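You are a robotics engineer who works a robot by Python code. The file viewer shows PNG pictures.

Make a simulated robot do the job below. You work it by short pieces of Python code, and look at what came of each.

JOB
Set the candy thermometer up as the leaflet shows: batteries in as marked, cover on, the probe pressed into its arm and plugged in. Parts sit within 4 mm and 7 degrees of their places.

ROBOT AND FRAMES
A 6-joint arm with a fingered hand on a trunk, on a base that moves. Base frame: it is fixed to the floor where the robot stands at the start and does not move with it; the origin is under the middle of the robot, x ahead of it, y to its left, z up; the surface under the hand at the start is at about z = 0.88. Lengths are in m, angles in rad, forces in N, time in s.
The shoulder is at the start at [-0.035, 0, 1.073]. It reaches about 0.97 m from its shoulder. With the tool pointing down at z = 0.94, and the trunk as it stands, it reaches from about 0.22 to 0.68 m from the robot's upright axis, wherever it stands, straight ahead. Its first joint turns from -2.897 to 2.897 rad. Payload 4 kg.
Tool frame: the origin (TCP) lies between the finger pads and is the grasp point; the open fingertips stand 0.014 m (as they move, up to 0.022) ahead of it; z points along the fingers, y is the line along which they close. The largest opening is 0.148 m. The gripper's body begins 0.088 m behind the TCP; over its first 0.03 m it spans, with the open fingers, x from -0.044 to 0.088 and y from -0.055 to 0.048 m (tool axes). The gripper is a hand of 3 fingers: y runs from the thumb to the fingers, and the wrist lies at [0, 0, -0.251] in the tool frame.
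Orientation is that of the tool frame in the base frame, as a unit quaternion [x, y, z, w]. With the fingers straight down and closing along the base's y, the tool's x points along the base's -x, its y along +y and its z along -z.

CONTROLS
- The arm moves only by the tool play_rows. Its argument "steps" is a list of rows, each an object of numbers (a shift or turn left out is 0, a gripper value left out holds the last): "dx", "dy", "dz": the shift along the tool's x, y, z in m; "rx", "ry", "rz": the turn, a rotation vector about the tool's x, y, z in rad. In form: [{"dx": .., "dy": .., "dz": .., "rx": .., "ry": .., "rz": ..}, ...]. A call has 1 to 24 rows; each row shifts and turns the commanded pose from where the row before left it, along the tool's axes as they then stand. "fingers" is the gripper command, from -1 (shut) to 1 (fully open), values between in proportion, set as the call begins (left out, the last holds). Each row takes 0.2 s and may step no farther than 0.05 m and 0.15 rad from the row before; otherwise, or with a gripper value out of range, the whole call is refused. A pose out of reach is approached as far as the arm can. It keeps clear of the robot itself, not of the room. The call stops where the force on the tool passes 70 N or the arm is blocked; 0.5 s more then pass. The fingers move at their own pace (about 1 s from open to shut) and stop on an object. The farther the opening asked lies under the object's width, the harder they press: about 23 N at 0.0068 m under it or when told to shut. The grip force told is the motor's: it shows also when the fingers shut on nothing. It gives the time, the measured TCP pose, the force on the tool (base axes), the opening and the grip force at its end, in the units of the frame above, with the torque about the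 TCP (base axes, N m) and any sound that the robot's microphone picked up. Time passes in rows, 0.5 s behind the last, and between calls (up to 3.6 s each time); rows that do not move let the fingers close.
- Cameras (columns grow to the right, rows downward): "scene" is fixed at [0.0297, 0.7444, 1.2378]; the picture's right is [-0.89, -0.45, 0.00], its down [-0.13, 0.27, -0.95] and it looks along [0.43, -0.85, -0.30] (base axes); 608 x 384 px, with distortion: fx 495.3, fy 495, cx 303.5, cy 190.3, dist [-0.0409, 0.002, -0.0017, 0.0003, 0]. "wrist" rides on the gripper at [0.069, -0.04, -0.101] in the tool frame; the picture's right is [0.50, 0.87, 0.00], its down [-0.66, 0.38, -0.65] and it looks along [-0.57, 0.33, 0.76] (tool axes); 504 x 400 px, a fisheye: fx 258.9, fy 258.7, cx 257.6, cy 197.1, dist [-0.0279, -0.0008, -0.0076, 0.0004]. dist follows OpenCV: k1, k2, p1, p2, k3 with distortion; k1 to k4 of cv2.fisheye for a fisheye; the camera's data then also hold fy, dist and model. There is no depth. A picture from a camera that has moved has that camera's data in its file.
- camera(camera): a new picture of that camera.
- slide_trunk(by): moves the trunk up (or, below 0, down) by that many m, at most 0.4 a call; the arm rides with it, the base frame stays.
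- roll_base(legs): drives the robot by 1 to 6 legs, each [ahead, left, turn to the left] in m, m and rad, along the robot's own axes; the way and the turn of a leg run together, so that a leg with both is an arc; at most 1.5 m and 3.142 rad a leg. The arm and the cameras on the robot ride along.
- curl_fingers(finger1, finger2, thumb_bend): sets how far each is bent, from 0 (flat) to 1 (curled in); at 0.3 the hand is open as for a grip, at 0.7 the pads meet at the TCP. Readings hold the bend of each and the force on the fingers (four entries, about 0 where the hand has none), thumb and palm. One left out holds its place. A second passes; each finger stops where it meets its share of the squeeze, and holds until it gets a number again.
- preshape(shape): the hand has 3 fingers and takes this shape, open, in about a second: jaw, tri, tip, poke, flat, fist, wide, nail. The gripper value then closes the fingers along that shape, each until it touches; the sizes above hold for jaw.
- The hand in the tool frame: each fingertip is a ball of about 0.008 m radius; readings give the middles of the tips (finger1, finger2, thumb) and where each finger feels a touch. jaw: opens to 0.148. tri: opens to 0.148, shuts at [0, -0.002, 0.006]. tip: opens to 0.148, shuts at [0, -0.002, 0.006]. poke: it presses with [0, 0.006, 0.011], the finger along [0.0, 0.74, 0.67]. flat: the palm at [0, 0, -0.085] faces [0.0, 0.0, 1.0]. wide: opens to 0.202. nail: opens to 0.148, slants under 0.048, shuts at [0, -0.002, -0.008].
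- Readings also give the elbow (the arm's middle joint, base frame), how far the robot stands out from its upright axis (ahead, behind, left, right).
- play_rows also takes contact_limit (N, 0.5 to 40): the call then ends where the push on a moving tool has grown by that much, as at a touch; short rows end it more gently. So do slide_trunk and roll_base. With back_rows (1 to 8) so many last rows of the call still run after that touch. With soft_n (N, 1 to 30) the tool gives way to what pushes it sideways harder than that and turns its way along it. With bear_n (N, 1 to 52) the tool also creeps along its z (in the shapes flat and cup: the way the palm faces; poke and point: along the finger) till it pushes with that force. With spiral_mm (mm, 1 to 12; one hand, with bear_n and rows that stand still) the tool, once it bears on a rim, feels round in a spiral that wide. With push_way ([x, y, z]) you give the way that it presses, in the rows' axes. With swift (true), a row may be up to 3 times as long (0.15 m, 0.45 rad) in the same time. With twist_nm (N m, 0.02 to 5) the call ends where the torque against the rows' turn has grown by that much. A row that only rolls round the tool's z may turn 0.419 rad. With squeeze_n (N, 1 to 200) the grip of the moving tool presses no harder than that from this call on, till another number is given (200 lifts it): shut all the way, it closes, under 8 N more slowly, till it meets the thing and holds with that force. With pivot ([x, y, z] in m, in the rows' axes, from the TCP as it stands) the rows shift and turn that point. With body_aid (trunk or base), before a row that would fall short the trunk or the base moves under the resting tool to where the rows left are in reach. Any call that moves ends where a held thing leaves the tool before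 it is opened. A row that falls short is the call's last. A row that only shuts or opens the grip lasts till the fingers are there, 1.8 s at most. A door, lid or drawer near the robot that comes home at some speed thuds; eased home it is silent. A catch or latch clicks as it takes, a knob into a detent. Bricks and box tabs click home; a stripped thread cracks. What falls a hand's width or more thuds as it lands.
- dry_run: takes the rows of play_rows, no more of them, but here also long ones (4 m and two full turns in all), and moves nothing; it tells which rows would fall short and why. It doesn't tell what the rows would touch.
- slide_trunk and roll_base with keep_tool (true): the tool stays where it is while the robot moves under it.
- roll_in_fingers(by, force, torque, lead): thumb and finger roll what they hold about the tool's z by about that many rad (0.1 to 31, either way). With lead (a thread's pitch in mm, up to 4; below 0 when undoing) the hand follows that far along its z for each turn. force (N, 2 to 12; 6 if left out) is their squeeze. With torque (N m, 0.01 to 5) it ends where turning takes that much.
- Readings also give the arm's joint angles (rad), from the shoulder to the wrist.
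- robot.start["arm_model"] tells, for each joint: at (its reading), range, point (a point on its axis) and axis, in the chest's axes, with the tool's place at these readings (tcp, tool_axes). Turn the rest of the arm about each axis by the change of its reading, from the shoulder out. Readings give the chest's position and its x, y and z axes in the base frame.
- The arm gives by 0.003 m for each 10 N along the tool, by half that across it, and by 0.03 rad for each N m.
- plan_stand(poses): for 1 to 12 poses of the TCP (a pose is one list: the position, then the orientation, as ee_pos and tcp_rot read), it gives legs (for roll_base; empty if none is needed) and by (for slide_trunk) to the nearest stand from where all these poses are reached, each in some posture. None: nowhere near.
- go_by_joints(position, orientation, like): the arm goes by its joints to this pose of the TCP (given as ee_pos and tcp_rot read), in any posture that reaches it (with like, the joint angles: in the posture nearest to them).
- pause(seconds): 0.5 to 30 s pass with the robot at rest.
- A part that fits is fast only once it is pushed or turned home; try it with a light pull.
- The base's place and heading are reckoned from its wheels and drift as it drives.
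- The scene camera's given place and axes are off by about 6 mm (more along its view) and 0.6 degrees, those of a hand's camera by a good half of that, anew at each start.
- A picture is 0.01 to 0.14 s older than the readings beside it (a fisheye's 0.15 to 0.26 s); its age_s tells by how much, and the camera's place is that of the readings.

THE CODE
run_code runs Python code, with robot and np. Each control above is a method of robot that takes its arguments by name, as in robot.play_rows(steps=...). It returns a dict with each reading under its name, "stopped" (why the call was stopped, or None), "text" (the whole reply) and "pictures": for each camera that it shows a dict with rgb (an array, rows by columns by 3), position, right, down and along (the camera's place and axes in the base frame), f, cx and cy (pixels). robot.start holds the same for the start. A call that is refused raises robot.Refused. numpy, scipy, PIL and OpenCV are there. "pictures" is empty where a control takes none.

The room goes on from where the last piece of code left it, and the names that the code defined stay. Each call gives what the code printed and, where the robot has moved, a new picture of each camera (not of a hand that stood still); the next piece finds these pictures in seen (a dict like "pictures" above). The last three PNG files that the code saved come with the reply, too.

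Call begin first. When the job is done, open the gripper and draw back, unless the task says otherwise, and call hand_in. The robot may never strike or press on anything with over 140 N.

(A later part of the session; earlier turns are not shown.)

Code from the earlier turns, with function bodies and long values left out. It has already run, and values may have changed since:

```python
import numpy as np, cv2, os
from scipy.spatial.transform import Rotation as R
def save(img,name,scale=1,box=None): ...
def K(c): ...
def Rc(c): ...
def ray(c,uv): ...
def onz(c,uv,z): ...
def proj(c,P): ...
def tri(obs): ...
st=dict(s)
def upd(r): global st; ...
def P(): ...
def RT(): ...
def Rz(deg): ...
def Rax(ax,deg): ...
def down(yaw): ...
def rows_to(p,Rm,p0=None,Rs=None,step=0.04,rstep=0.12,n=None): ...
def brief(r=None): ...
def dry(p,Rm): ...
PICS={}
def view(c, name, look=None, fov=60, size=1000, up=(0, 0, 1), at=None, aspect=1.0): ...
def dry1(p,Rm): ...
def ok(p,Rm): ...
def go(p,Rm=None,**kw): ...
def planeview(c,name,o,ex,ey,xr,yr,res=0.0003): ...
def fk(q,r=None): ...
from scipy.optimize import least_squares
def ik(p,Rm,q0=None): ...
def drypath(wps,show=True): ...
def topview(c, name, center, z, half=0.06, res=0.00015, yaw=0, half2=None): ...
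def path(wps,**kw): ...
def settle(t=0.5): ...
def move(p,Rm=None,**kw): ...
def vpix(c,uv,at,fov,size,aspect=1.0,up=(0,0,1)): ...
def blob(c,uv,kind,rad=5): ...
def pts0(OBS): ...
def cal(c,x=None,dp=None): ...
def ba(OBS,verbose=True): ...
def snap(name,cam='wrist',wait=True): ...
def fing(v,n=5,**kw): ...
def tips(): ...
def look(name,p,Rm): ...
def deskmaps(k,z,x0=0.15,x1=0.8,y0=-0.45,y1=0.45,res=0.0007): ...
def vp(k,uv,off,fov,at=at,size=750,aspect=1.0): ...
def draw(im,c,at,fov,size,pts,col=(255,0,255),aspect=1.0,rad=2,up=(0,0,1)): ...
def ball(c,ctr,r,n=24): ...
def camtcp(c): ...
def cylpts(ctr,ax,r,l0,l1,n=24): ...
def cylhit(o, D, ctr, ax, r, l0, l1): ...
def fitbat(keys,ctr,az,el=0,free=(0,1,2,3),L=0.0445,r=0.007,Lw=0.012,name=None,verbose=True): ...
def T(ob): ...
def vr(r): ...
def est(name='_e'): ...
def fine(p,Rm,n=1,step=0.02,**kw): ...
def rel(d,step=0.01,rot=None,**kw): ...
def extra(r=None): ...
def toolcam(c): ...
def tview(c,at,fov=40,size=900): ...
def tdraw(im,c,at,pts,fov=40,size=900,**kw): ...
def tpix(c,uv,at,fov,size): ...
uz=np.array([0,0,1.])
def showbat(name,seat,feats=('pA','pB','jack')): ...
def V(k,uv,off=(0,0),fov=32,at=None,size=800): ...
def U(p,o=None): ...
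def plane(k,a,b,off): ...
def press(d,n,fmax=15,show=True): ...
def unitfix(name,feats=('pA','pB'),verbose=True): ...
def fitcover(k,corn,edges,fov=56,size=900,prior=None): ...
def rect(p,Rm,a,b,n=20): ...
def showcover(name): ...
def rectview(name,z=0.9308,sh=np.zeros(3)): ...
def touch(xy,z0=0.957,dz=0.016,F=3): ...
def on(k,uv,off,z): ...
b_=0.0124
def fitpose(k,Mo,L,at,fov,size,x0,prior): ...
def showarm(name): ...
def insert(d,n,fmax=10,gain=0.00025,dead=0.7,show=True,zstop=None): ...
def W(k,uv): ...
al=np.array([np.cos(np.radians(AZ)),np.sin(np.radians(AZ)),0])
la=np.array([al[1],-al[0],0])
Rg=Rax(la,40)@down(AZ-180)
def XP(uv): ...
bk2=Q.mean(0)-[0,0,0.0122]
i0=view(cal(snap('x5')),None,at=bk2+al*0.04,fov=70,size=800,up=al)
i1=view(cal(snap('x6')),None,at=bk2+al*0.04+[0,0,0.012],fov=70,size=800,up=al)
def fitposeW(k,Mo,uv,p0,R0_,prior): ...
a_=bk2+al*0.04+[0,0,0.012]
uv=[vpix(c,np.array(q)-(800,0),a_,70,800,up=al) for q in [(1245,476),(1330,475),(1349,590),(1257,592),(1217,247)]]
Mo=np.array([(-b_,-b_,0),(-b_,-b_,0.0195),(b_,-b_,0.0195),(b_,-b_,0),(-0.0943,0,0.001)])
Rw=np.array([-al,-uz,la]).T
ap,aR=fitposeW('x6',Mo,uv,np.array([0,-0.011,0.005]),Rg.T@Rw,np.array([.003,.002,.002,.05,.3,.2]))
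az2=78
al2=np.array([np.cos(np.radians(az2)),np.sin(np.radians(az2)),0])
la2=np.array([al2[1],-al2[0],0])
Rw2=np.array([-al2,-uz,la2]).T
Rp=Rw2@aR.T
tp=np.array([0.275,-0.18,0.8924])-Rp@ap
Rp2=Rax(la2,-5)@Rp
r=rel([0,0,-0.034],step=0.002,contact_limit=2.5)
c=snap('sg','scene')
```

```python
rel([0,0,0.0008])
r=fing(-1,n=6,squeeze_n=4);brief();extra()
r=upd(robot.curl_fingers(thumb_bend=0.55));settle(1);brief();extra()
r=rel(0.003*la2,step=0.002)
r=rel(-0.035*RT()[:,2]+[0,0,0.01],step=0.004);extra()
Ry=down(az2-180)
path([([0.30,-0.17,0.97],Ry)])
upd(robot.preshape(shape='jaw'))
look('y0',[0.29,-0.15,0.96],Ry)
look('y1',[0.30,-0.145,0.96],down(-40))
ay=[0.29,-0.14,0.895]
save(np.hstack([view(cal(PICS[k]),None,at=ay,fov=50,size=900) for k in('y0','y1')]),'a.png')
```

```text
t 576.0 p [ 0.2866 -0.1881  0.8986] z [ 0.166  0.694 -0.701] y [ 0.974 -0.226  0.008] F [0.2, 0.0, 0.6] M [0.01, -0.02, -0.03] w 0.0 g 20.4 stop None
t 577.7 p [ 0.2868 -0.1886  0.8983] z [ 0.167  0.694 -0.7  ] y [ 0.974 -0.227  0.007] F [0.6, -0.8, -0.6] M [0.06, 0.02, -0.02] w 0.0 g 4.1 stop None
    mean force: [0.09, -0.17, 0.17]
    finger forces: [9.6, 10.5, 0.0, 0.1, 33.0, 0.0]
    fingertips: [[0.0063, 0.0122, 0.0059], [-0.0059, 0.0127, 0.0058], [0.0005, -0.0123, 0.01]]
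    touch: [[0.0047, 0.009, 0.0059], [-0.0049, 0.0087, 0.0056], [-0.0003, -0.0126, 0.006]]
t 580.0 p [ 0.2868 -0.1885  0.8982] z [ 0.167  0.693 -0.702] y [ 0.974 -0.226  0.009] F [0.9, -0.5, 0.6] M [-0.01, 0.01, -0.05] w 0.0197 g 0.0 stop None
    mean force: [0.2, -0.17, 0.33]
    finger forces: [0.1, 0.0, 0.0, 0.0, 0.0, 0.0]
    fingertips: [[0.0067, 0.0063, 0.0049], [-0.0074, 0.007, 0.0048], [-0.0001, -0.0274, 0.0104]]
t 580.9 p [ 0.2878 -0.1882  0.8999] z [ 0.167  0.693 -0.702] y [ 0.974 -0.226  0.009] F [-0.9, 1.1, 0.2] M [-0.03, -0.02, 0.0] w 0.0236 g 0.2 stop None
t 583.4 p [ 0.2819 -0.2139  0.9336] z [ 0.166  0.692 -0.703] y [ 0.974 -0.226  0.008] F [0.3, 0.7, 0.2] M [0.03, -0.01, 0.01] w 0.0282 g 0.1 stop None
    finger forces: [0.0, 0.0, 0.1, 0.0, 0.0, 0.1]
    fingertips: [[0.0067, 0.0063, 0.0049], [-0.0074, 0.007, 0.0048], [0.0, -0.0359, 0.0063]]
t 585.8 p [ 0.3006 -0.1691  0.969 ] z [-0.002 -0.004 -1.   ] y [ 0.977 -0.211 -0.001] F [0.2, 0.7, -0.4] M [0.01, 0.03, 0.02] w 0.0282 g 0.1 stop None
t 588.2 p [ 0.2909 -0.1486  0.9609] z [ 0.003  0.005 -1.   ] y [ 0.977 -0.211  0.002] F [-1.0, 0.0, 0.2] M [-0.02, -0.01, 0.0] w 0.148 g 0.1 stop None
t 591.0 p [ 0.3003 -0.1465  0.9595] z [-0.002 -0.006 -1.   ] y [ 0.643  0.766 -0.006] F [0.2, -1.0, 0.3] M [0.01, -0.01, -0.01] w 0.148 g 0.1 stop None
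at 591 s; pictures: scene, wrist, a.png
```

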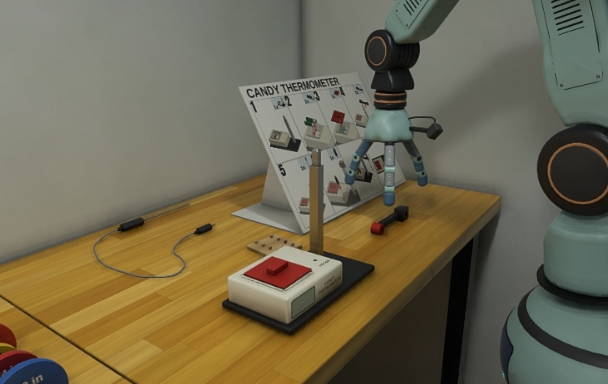

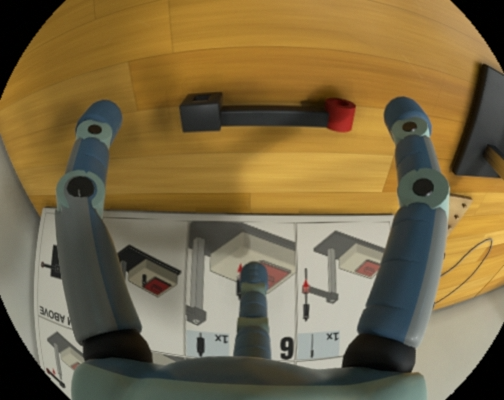

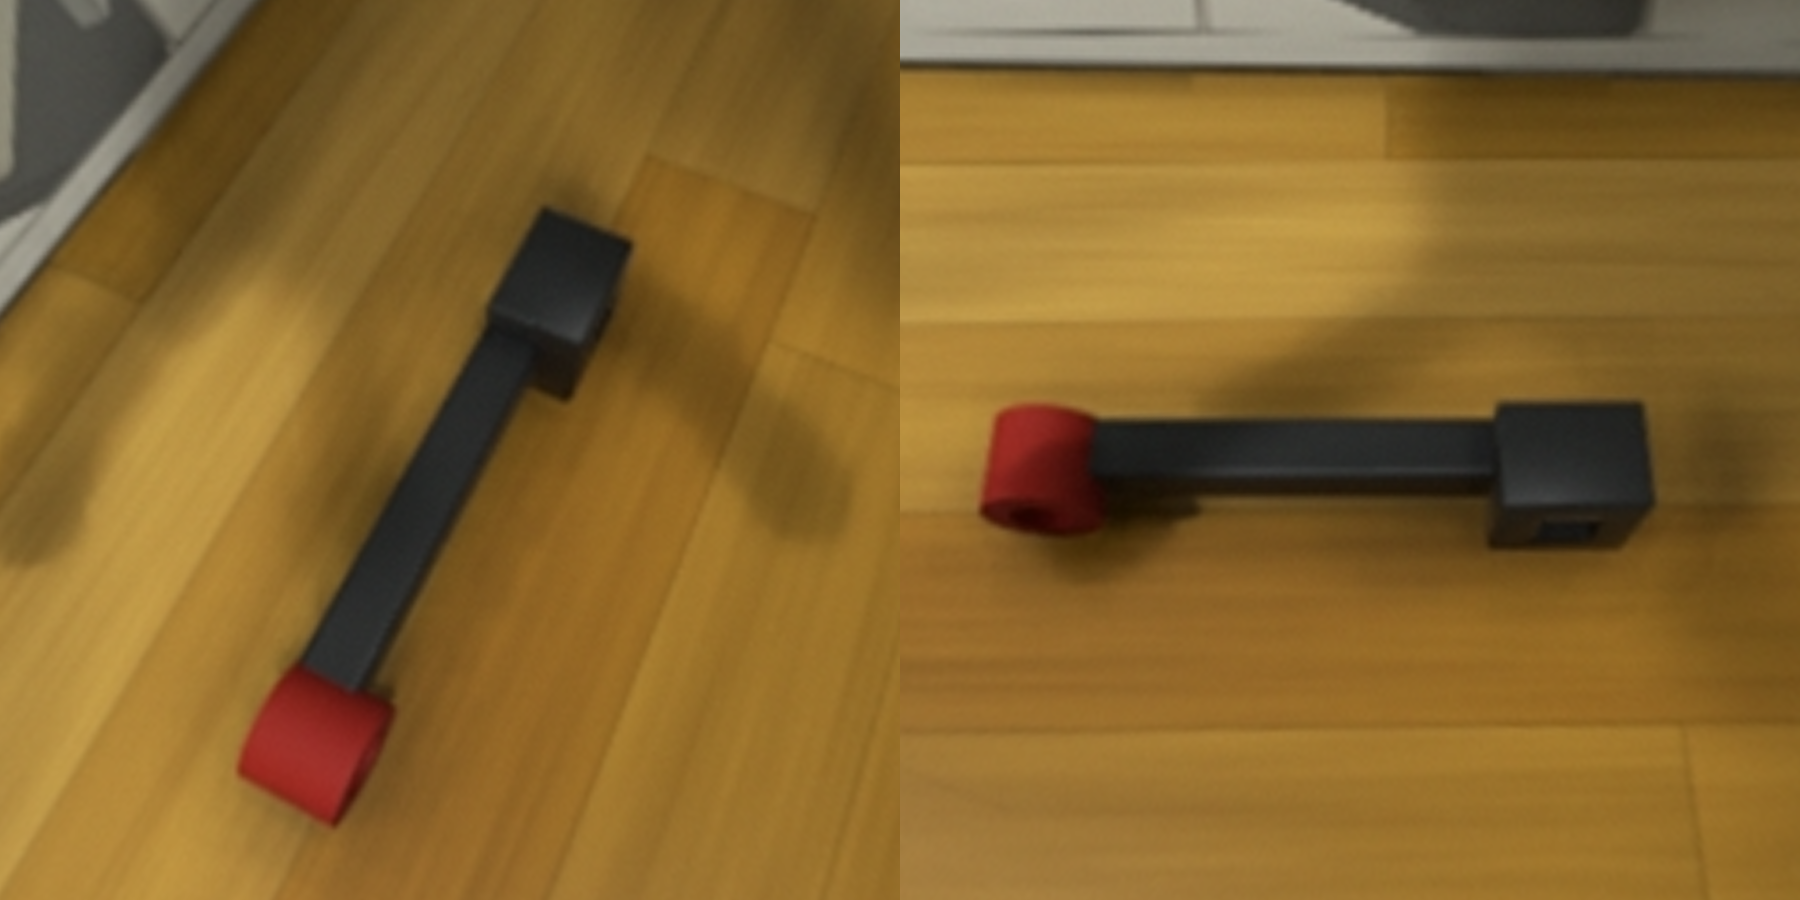

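```python
Q=[]
for a,b in (((545,207),(1643,402)),((633,241),(1654,504)),((582,343),(1503,504)),((491,305),(1497,403))):
    p_,e=T([V('y0',a,(0,0),50,ay,900),V('y1',b,(900,0),50,ay,900)]);print(p_,e);Q.append(p_)
Q=np.array(Q)
bq=Q.mean(0);d=(Q[2]-Q[1]+Q[3]-Q[0]);az2=np.degrees(np.arctan2(d[1],d[0]));print(bq,az2)
az2=80;al2=np.array([np.cos(np.radians(az2)),np.sin(np.radians(az2)),0]);la2=np.array([al2[1],-al2[0],0])
Ry=down(az2-90)
path([([0.285,-0.18,0.96],Ry)])
upd(robot.preshape(shape='poke'))
tp=bq+0.0045*la2+0.003*al2;tp[2]=0.93
fine(tp,Ry)
r=rel([0,0,-0.016],step=0.001,contact_limit=1.8);extra(r);print(est()[0])
c=cal(snap('y2'));view(c,'a.png',at=bq,fov=50,size=800)
```

```text
[ 0.2855 -0.1912  0.9057] [array([0.2, 0.4]), array([ 0.2, -0.4])]
[ 0.267  -0.1877  0.9059] [array([0. , 0.1]), array([ 0. , -0.1])]
[ 0.2714 -0.1628  0.9059] [array([0., 0.]), array([ 0., -0.])]
[ 0.2896 -0.1659  0.9062] [array([0.1, 0.2]), array([ 0.1, -0.2])]
[ 0.2784 -0.1769  0.9059] 80.40406681027426
t 593.0 p [ 0.2844 -0.1814  0.9593] z [ 0.002  0.002 -1.   ] y [0.169 0.986 0.002] F [0.5, 0.1, 0.4] M [-0.03, -0.02, 0.02] w 0.148 g 0.0 stop None
est [ 0.2828 -0.1723  0.9284] err [-0.0005  0.0025 -0.0016] rot err deg [ 0.1  -0.1   0.17] F [-0.4, 0.0, -1.1]
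t 598.9 p [ 0.2829 -0.1748  0.9215] z [ 0.002  0.002 -1.   ] y [0.169 0.986 0.002] F [-0.3, -0.4, 1.4] M [0.01, 0.02, 0.0] w 0.0 g 0.0 stop stopped in row 12: the force on the tool changed by as much as was asked; the commanded pose now lies on the row's line, as far along as the tool got
    finger forces: [0.0, 0.0, 0.1, 0.0, 0.6, 0.0]
    fingertips: [[0.0163, 0.0095, -0.033], [-0.0177, 0.01, -0.0324], [0.0, 0.0005, 0.006]]
    touch: [-, -, [0.0007, 0.0019, 0.0148]]
    stopped in row 12: the force on the tool changed by as much as was asked; the commanded pose now lies on the row's line, as far along as the tool got
[ 0.2836 -0.174   0.9217]
at 599 s; pictures: scene, wrist, a.png
```

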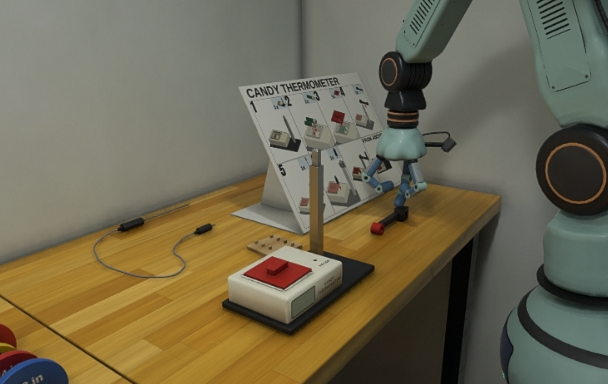

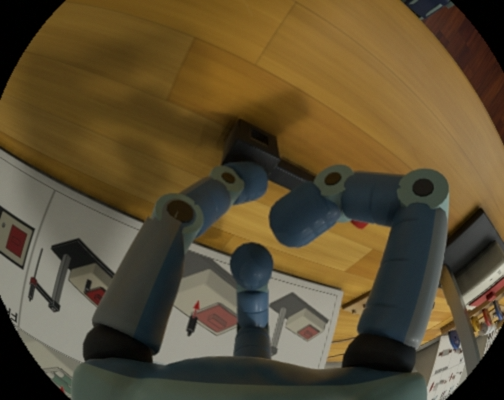

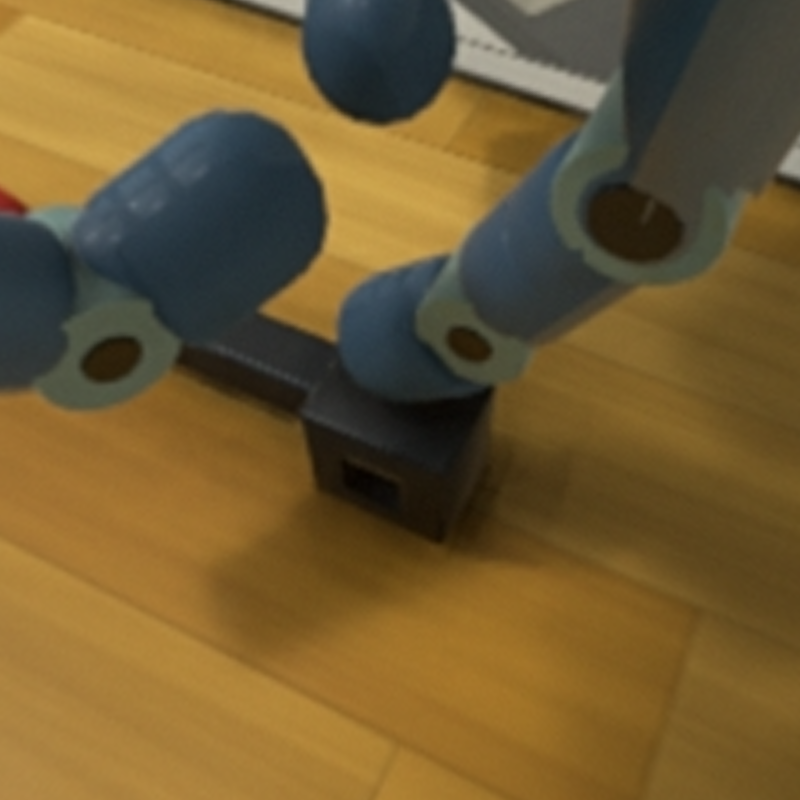

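```python
def rowsW(ds):
    Rt=RT();return [dict(zip(('dx','dy','dz'),map(float,Rt.T@np.array(d)))) for d in ds]
ds=[[0,0,-0.0007]]+[0.002*la2+[0,0,z] for z in (0.0002,0.0001,0,0,0,-0.0001,-0.0002)]
r=upd(robot.play_rows(steps=rowsW(ds)));brief();extra()
i0=view(cal(snap('y3')),None,at=bq,fov=60,size=700)
ds=[0.002*la2+[0,0,z] for z in (-0.0004,-0.0005,-0.0007,-0.0008,-0.0008,-0.0008)]
r=upd(robot.play_rows(steps=rowsW(ds)));brief();extra()
i1=view(cal(snap('y4')),None,at=bq,fov=60,size=700)
save(np.hstack([i0,i1]),'a.png')
```

```text
t 601.4 p [ 0.2985 -0.1761  0.9195] z [ 0.002  0.002 -1.   ] y [0.169 0.986 0.002] F [-0.1, -0.3, 0.2] M [0.03, -0.01, 0.0] w 0.0 g 0.1 stop None
    finger forces: [0.1, 0.1, 0.0, 0.1, 0.0, 0.0]
    fingertips: [[0.0163, 0.0095, -0.033], [-0.0177, 0.01, -0.0324], [0.0, 0.0005, 0.006]]
t 603.3 p [ 0.3088 -0.178   0.9165] z [ 0.     0.002 -1.   ] y [0.169 0.986 0.002] F [-0.4, -0.1, 0.5] M [0.06, 0.02, 0.0] w 0.0 g 0.0 stop None
    finger forces: [0.0, 0.0, 0.1, 0.1, 0.0, 0.0]
    fingertips: [[0.0163, 0.0095, -0.033], [-0.0177, 0.01, -0.0324], [0.0, 0.0005, 0.006]]
at 604 s; pictures: scene, wrist, a.png
```

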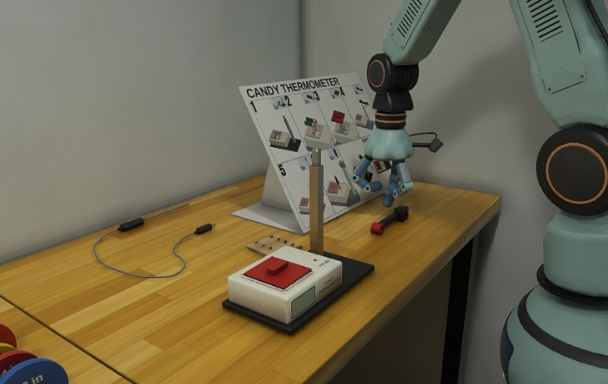

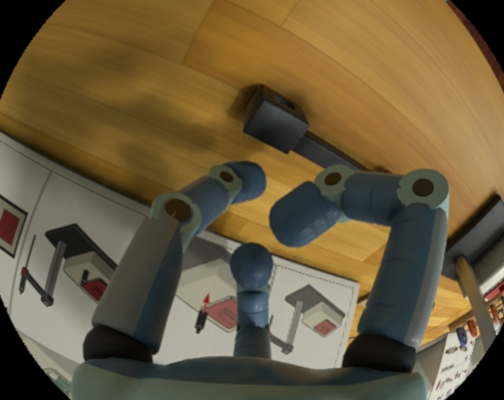

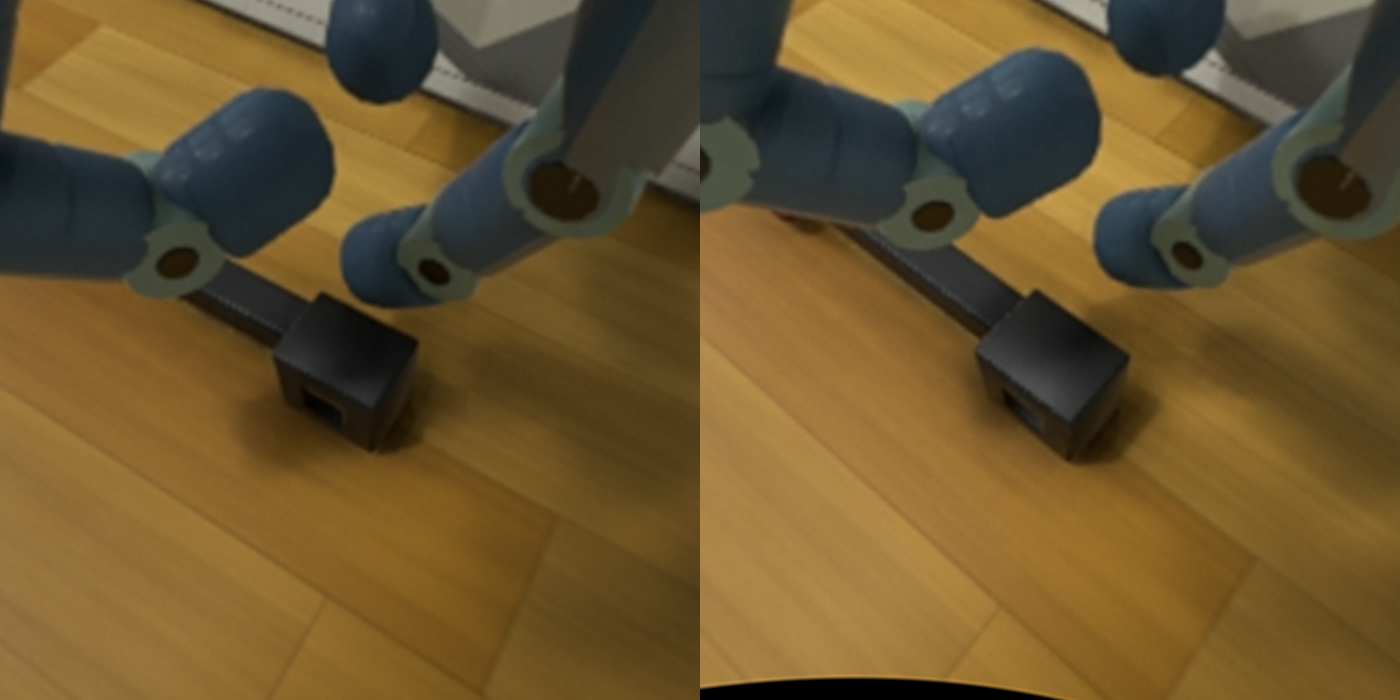

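```python
rel([0,0,0.016],step=0.005)
tp=bq+0.002*la2+0.002*al2;tp[2]=0.93
fine(tp,Ry)
r=rel([0,0,-0.014],step=0.001,contact_limit=1.8);print(est()[0])
r=upd(robot.play_rows(steps=[{}]*6+rowsW([0.001*la2]*10),bear_n=3));brief();extra()
i0=view(cal(snap('y3',wait=False)),None,at=bq,fov=60,size=800)
save(i0,'a.png')
c=snap('sg','scene',wait=False);save(c['rgb'],'b.png',9,(350,170,440,250))
```

```text
t 604.9 p [ 0.3079 -0.18    0.9336] z [ 0.002  0.002 -1.   ] y [0.169 0.986 0.002] F [0.7, 0.7, 0.2] M [0.0, -0.01, -0.01] w 0.0 g 0.1 stop None
est [ 0.281  -0.1744  0.9303] err [0.0003 0.0008 0.0003] rot err deg [-0.2   0.37 -0.37] F [0.5, 0.0, -0.1]
t 609.2 p [ 0.281  -0.1757  0.9219] z [-0.006 -0.003 -1.   ] y [ 0.179  0.984 -0.005] F [0.1, -0.3, 1.5] M [-0.01, 0.0, 0.01] w 0.0 g 0.0 stop stopped in row 13: the force on the tool changed by as much as was asked; the commanded pose now lies on the row's line, as far along as the tool got
[ 0.2812 -0.1748  0.9218]
t 613.0 p [ 0.2919 -0.1754  0.9204] z [-0.007 -0.005 -1.   ] y [ 0.179  0.984 -0.007] F [-0.3, 0.0, 4.8] M [-0.01, 0.01, 0.02] w 0.0 g 0.1 stop None
    finger forces: [0.0, 0.0, 0.1, 0.0, 4.5, 0.1]
    fingertips: [[0.0163, 0.0095, -0.033], [-0.0177, 0.01, -0.0324], [0.0, 0.0005, 0.006]]
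    touch: [-, -, [0.0045, 0.0011, 0.0149]]
at 613 s; pictures: scene, wrist, a.png, b.png
```

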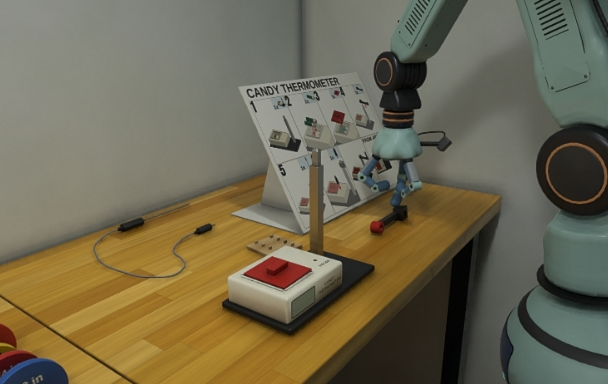

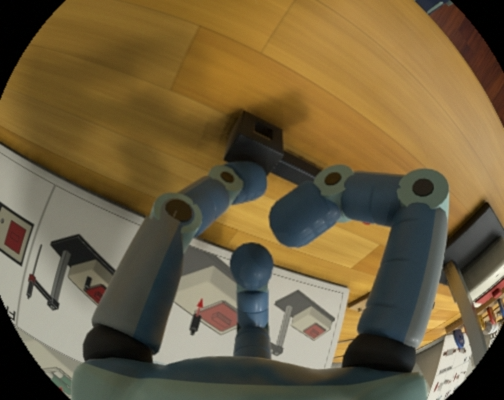

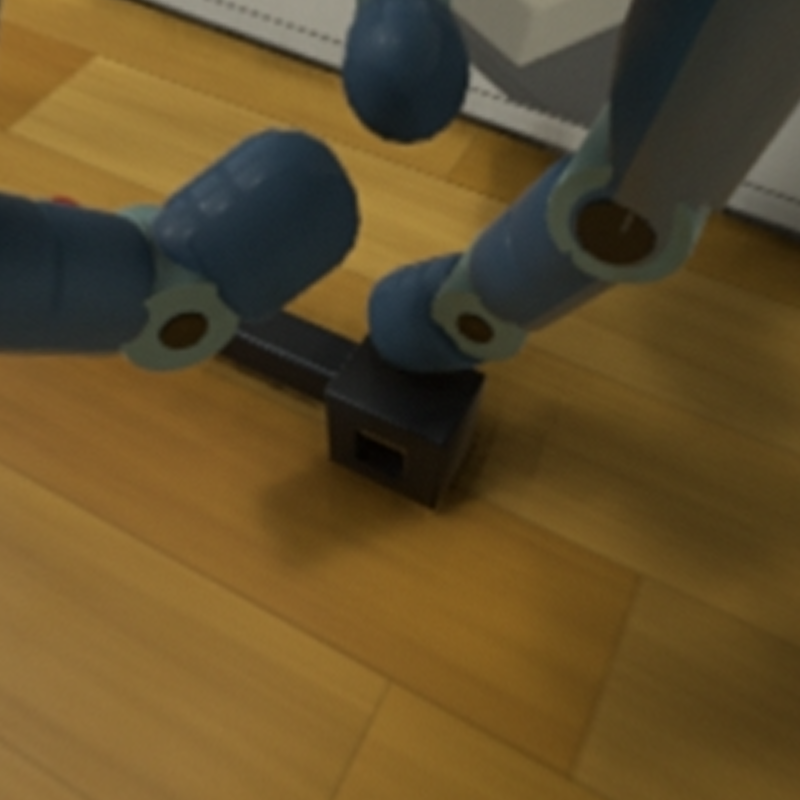

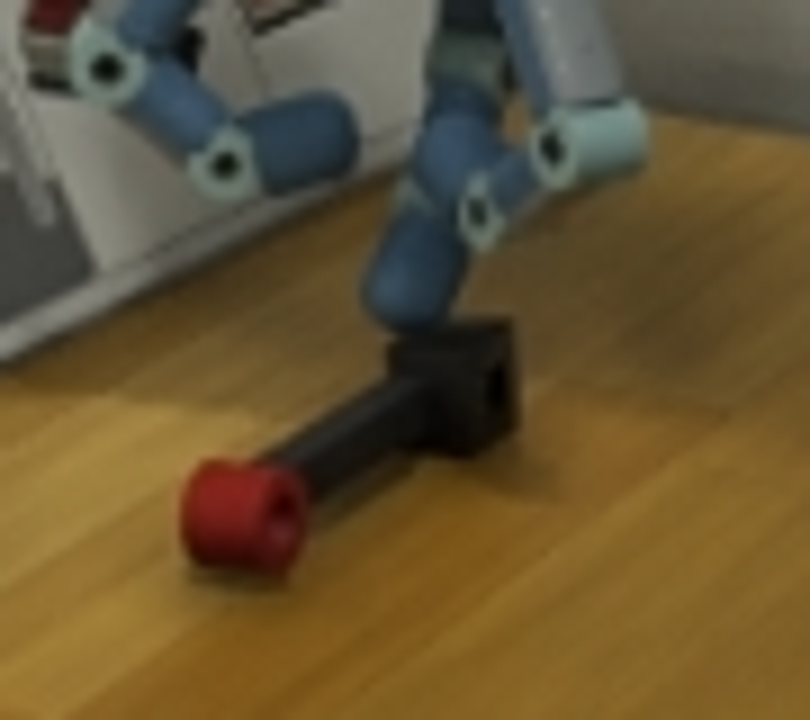

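```python
ims=[]
for i in range(2):
    r=upd(robot.play_rows(steps=rowsW([0.001*la2]*6),bear_n=3));brief();extra()
    c=snap('sg','scene',wait=False);ims.append(c['rgb'][170:250,350:440])
    if P()[2]<0.912: break
view(cal(snap('y3',wait=False)),'a.png',at=bq,fov=60,size=800)
save(np.hstack(ims),'b.png',8)
```

```text
t 614.4 p [ 0.2967 -0.1772  0.921 ] z [-0.006 -0.003 -1.   ] y [ 0.179  0.984 -0.005] F [0.7, 1.0, 5.7] M [-0.01, -0.03, 0.0] w 0.0 g 0.0 stop None
    finger forces: [0.1, 0.0, 0.0, 0.1, 5.4, 0.0]
    fingertips: [[0.0163, 0.0095, -0.033], [-0.0177, 0.01, -0.0324], [0.0001, 0.0008, 0.0057]]
    touch: [-, -, [0.0056, 0.0014, 0.0161]]
t 616.1 p [ 0.3041 -0.1783  0.9202] z [-0.006 -0.003 -1.   ] y [ 0.179  0.984 -0.005] F [-0.9, 1.0, 0.5] M [0.01, 0.04, 0.0] w 0.0 g 0.0 stop None
    finger forces: [0.0, 0.1, 0.0, 0.1, 0.1, 0.0]
    fingertips: [[0.0163, 0.0095, -0.033], [-0.0177, 0.01, -0.0324], [-0.0005, -0.0026, 0.0061]]
at 616 s; pictures: scene, wrist, a.png, b.png
```

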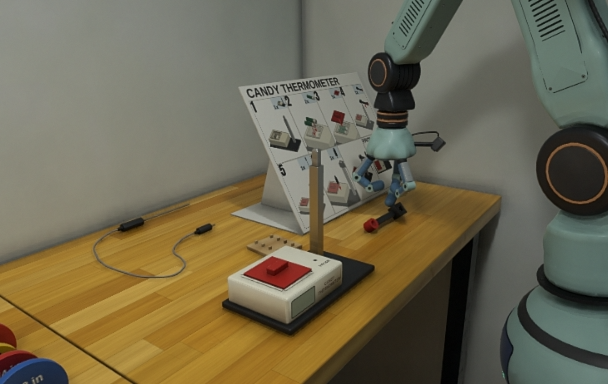

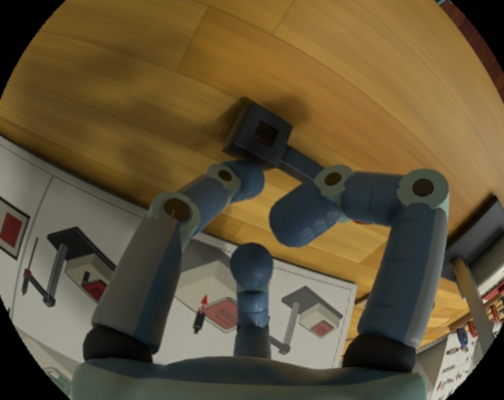

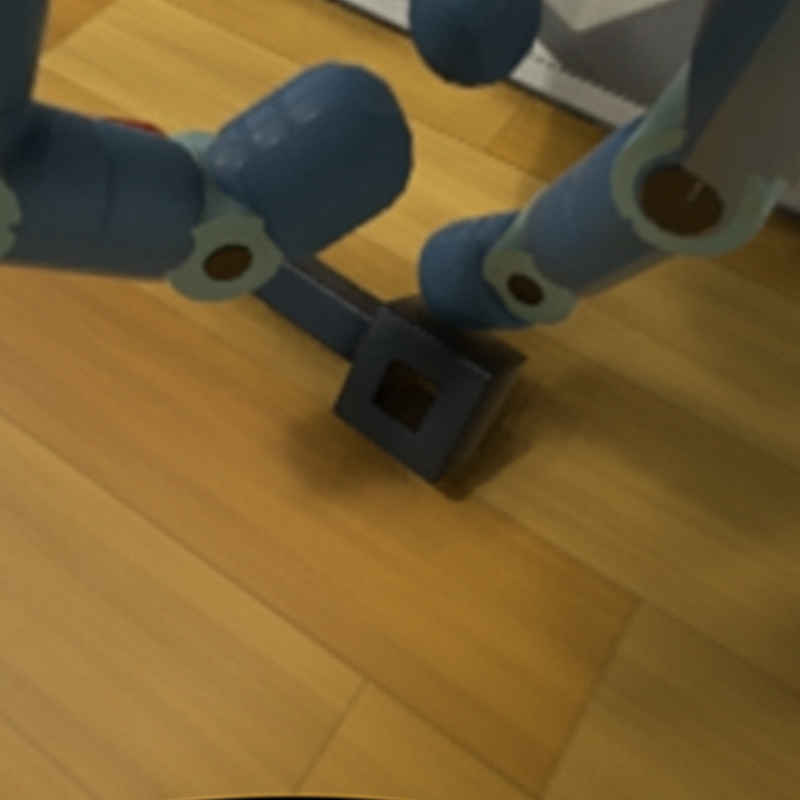

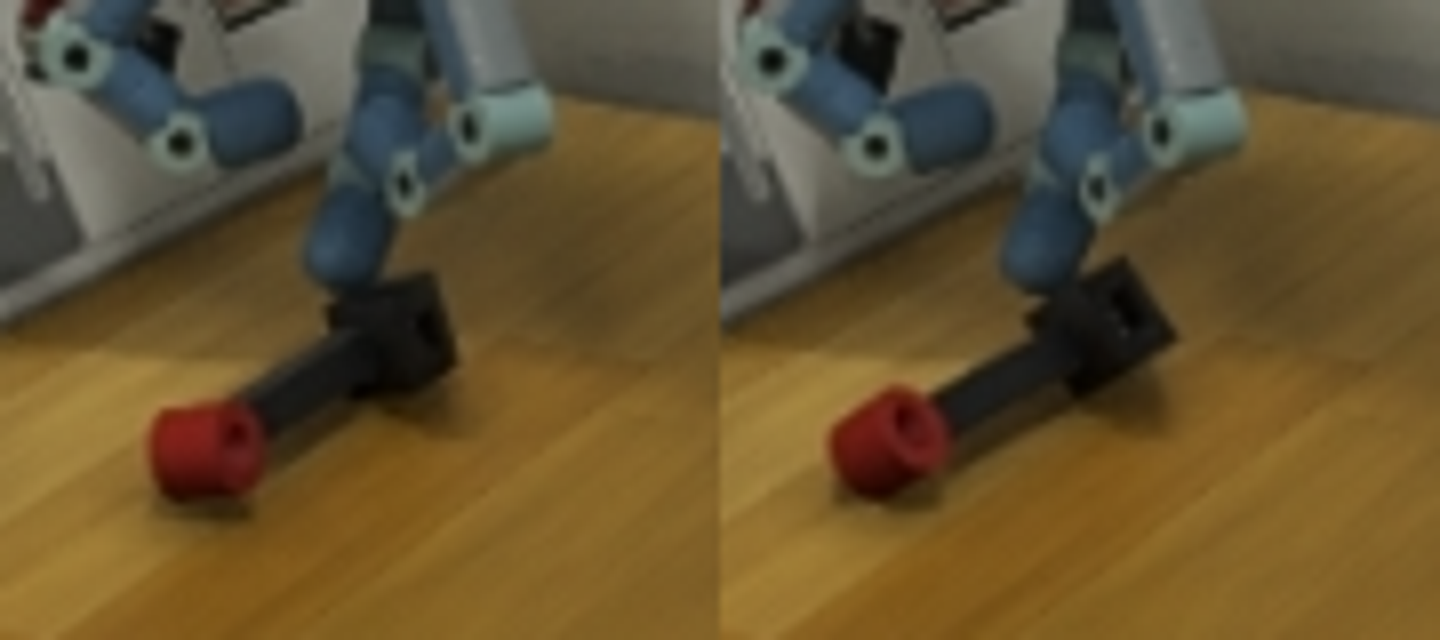

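```python
r=upd(robot.play_rows(steps=rowsW([0.001*la2+[0,0,-0.0003]]*16)));brief();extra()
rel([0,0,0.045],step=0.008)
upd(robot.preshape(shape='jaw'))
look('z0',[0.305,-0.15,0.96],down(-40))
look('z1',[0.30,-0.155,0.96],down(-130))
look('z2',[0.295,-0.16,0.965],down(-270+40))
ay=[0.305,-0.14,0.895]
ims=[view(cal(PICS[k]),None,at=ay,fov=50,size=900) for k in('z0','z1','z2')]
save(np.vstack([np.hstack(ims[1:]),np.hstack([ims[0],ims[0]*0])])[:1600],'a.png')
```

```text
t 619.9 p [ 0.3199 -0.1791  0.9131] z [-0.006 -0.003 -1.   ] y [ 0.179  0.984 -0.005] F [-0.2, 0.2, -0.4] M [-0.01, -0.04, -0.02] w 0.0 g 0.0 stop None
    finger forces: [0.0, 0.0, 0.0, 0.1, 0.1, 0.0]
    fingertips: [[0.0163, 0.0095, -0.033], [-0.0177, 0.01, -0.0324], [-0.0004, 0.0003, 0.006]]
t 621.5 p [ 0.3189 -0.1805  0.9602] z [-0.006 -0.003 -1.   ] y [ 0.179  0.984 -0.005] F [0.2, 0.6, 0.8] M [-0.01, -0.01, -0.02] w 0.0 g 0.0 stop None
t 624.4 p [ 0.3068 -0.1493  0.9583] z [-0.001  0.003 -1.   ] y [0.64  0.769 0.001] F [-0.2, -1.1, -0.1] M [0.02, -0.01, 0.01] w 0.1474 g 0.0 stop None
t 628.0 p [ 0.2992 -0.1549  0.9602] z [ 0.  0. -1.] y [ 0.764 -0.645  0.   ] F [-0.3, 1.8, 0.2] M [-0.01, 0.02, 0.02] w 0.1474 g 0.0 stop None
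t 631.8 p [ 0.2952 -0.1602  0.9648] z [ 0.001  0.002 -1.   ] y [-0.762 -0.648 -0.002] F [-0.5, 0.1, -0.4] M [0.05, 0.04, 0.02] w 0.1474 g 0.1 stop None
at 632 s; pictures: scene, wrist, a.png
```

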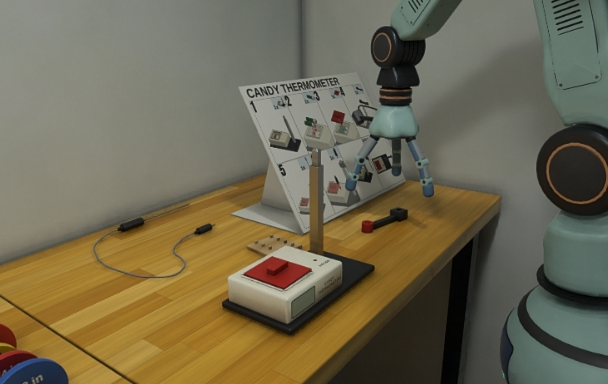

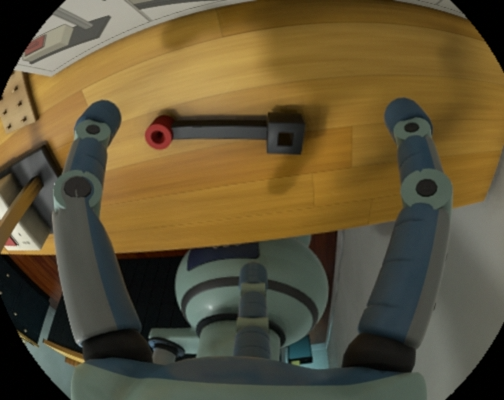

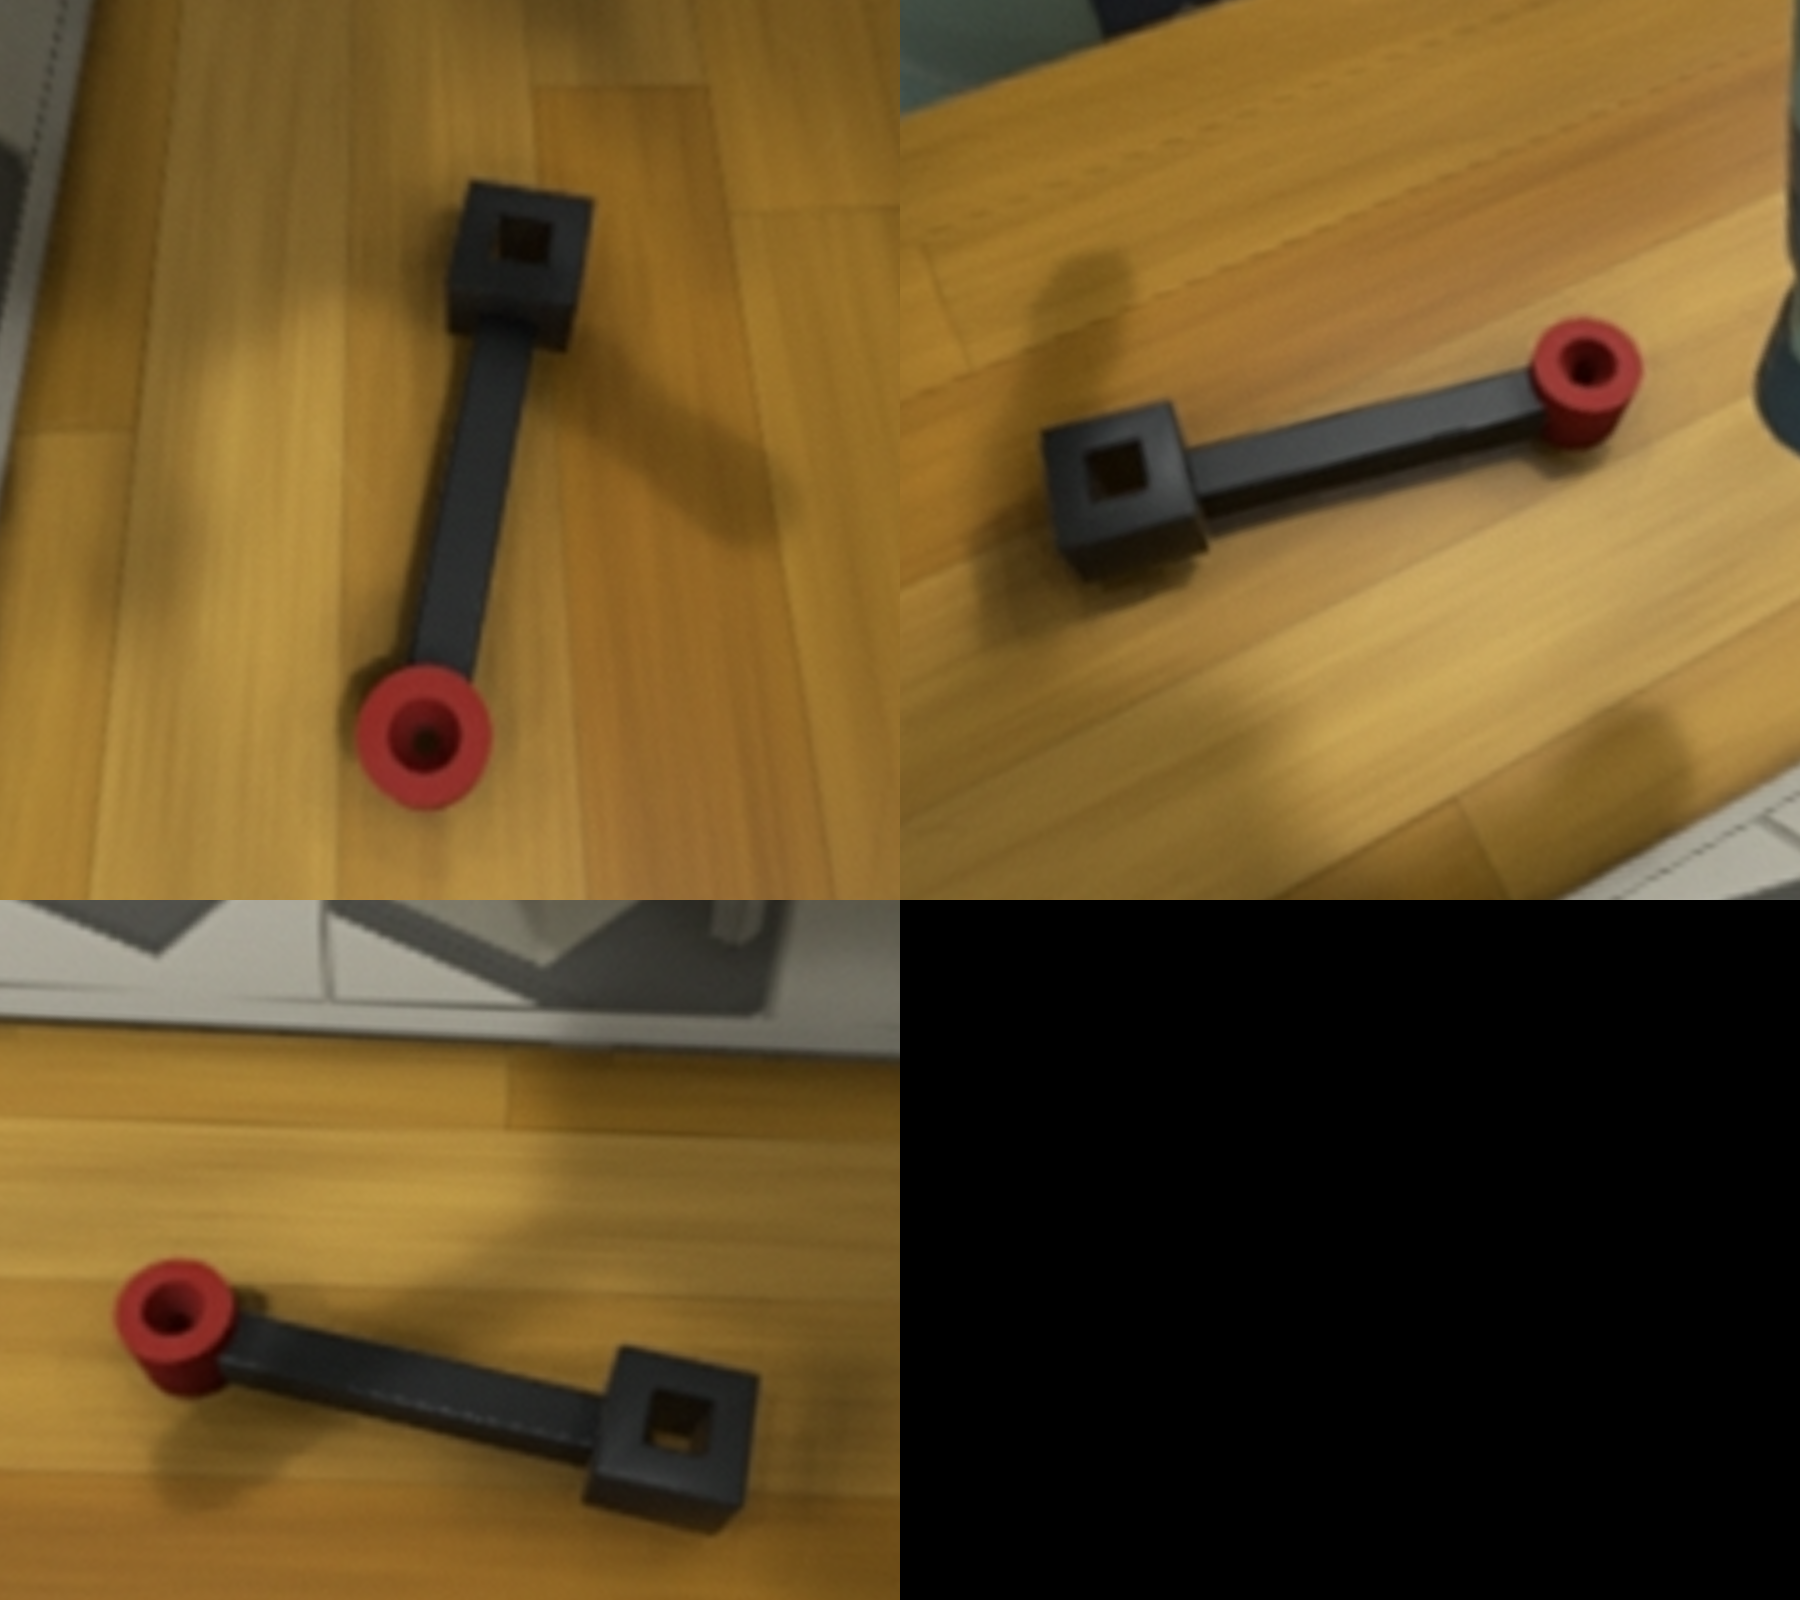

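```python
def Z(k,uv): return V(k,uv,{'z1':(0,0),'z2':(900,0),'z0':(0,900)}[k],50,ay,900)
hc,e=T([Z('z1',(524,239)),Z('z2',(1117,470)),Z('z0',(679,1422))]);print(hc,e)
rg,e=T([Z('z1',(424,735)),Z('z2',(1587,361)),Z('z0',(174,1306))]);print(rg,e)
for a,b,c_ in (((471,180),(1058,549),(760,1375)),((594,199),(1042,432),(742,1506)),((581,300),(1170,402),(594,1470))):
    print(T([Z('z1',a),Z('z2',b),Z('z0',c_)]))
d=rg-hc;AZ=np.degrees(np.arctan2(d[1],d[0]));print(AZ,np.linalg.norm(d))
for y_ in (AZ-360,-286):
    Rg=down(y_);print(y_,ik(np.r_[(hc+Rg@[0,0.014,0])[:2],0.899],Rg,np.array(st['joint angles'])+[0,0,0,0,0,0,0.9]))
print(st['joint angles'])
```

```text
[ 0.2836 -0.1783  0.8999] [array([ 0.7, -1. ]), array([-0.3,  0.8]), array([-1.3,  0.1])]
[ 0.3187 -0.0907  0.8983] [array([ 0.3, -0.3]), array([-0.6,  0.4]), array([-0.9, -0.3])]
(array([ 0.2907, -0.1948,  0.8993]), [array([ 0.5, -0.6]), array([-0.5,  0.5]), array([-1.1,  0. ])])
(array([ 0.2677, -0.1855,  0.8991]), [array([ 0.7, -0.9]), array([-0.3,  0.7]), array([-1.3,  0.1])])
(array([ 0.2767, -0.1624,  0.9001]), [array([ 1.5, -1.7]), array([-0.3,  1.6]), array([-2.2, -0. ])])
68.14324810517815 0.09439312215843561
-291.85675189482185 (array([0.5426, 0.1259, 0.    , 2.3139, 0.1639, 0.5623, 2.8476]), np.float64(2.7612597406049676e-08))
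-286 (array([ 0.5467,  0.1267, -0.    ,  2.3131,  0.165 ,  0.5627,  2.7404]), np.float64(2.976867875329763e-08))
[0.489, 0.01, 0.0, 2.206, 0.115, 0.777, 1.873]
at 632 s; pictures: none, as the robot has not moved
```

```python
Rg=down(AZ-360)
fing(vr(0.04),squeeze_n=15)
upd(robot.curl_fingers(finger1=0.68,finger2=0.68,thumb_bend=0.53));settle(1.5);tips()
pg=hc+Rg@np.array([0,0.015,0]);pg[2]=0.899
path([(pg+[0,0,0.055],Rg)])
fine(pg+[0,0,0.028],Rg)
c=cal(snap('z3'))
im=view(c,None,at=hc,fov=50,size=900);draw(im,c,hc,50,900,[hc,rg],rad=3);save(im,'a.png')
```

```text
w 0.0311 bend [0.68, 0.68, 0.53] tips [[0.0102, 0.0057, 0.0055], [-0.0098, 0.0063, 0.0065], [0.0009, -0.0403, 0.0055]] ff [0.0, 0.0, 0.0, 0.0, 0.1, 0.1] g 0.0
t 640.1 p [ 0.2708 -0.1739  0.9531] z [-0.002  0.003 -1.   ] y [-0.926  0.377  0.003] F [-0.3, 1.3, -0.1] M [0.02, 0.01, -0.02] w 0.0311 g 0.0 stop None
est [ 0.2685 -0.1712  0.9282] err [-0.0012  0.0015  0.0012] rot err deg [-0.24 -0.1   0.2 ] F [0.3, -0.7, 0.4]
at 642 s; pictures: scene, wrist, a.png
```

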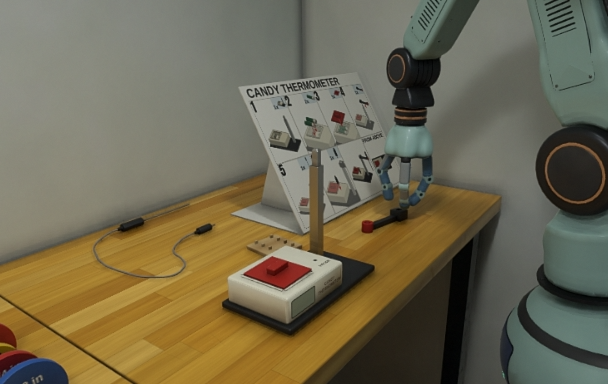

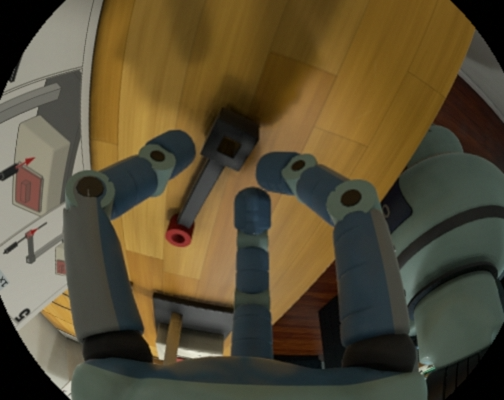

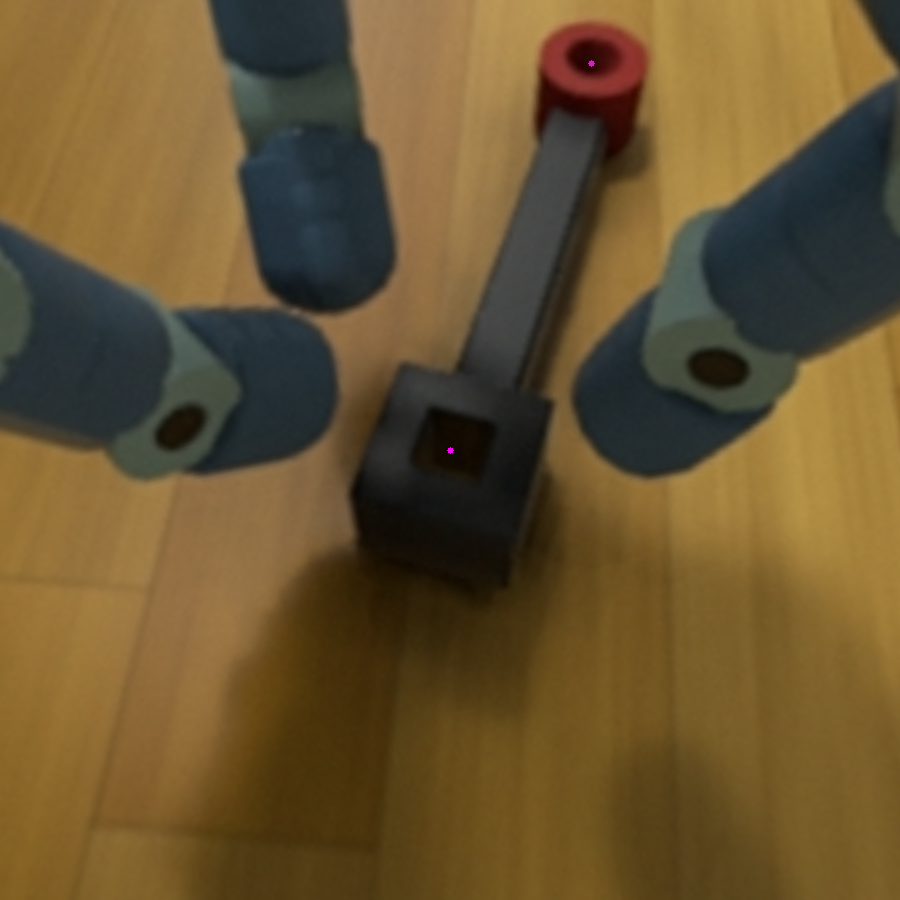

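```python
pc,Rcm=camtcp(PICS['z3'])
h=onz(c,vp('z3',(453,443),(0,0),50,at=hc,size=900),0.8998)
tgt=h+Rg@np.array([-0.0005,0.015,0]);d=tgt-pc;d[2]=0.899-est()[0][2];print(d)
rel([d[0],d[1],0])
r=rel([0,0,d[2]],step=0.003,contact_limit=2.0);extra(r)
at=[0,-0.008,0.0]
i0=tview(snap('z4'),at,50,900)
rel(RT()@np.array([0,-0.002,0]))
r=fing(-1,n=8,squeeze_n=18);brief();extra()
i1=tview(snap('z5'),at,50,900)
save(np.hstack([i0,i1]),'a.png')
r=rel([0,0,0.015],step=0.002);extra(r)
save(tview(snap('z6'),at,50,1100),'b.png')
```

```text
[ 0.0007 -0.0004 -0.0292]
t 642.7 p [ 0.2697 -0.1732  0.9282] z [ 0.001 -0.002 -1.   ] y [-0.93   0.368 -0.002] F [0.4, 0.0, 0.2] M [-0.05, 0.02, 0.01] w 0.0311 g 0.1 stop None
t 645.0 p [ 0.2698 -0.172   0.8986] z [ 0.001 -0.002 -1.   ] y [-0.93   0.368 -0.002] F [-0.4, -0.1, -0.5] M [-0.05, 0.01, 0.02] w 0.0315 g 0.1 stop None
    finger forces: [0.2, 0.0, 0.0, 0.0, 0.0, 0.1]
    fingertips: [[0.0102, 0.0057, 0.0055], [-0.0098, 0.0063, 0.0065], [0.0009, -0.0403, 0.0055]]
t 646.1 p [ 0.2718 -0.1745  0.8971] z [ 0.001 -0.002 -1.   ] y [-0.93   0.368 -0.002] F [-0.5, 1.1, 0.3] M [0.03, 0.0, 0.02] w 0.0315 g 0.3 stop None
t 648.2 p [ 0.2718 -0.1745  0.8971] z [ 0.001 -0.002 -1.   ] y [-0.93   0.368 -0.002] F [-0.2, 0.2, 0.6] M [0.01, 0.01, -0.03] w 0.0267 g 18.4 stop None
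    mean force: [-0.16, 0.34, -0.04]
    finger forces: [0.0, 0.0, 0.1, 0.0, 16.0, 0.0]
    fingertips: [[0.0051, 0.0015, 0.0048], [-0.0054, 0.0027, 0.0045], [-0.0004, -0.0346, 0.0052]]
    touch: [-, -, [-0.001, -0.0289, 0.0055]]
t 650.8 p [ 0.2723 -0.1752  0.9147] z [ 0.001 -0.004 -1.   ] y [-0.93   0.368 -0.002] F [-0.1, -0.6, -0.5] M [-0.01, 0.02, 0.02] w 0.0267 g 18.2 stop None
    finger forces: [0.1, 0.0, 0.0, 0.0, 15.9, 0.0]
    fingertips: [[0.0051, 0.0015, 0.0048], [-0.0054, 0.0027, 0.0045], [-0.0004, -0.0346, 0.0052]]
    touch: [-, -, [0.0002, -0.0297, 0.0041]]
at 651 s; pictures: scene, wrist, a.png, b.png
```

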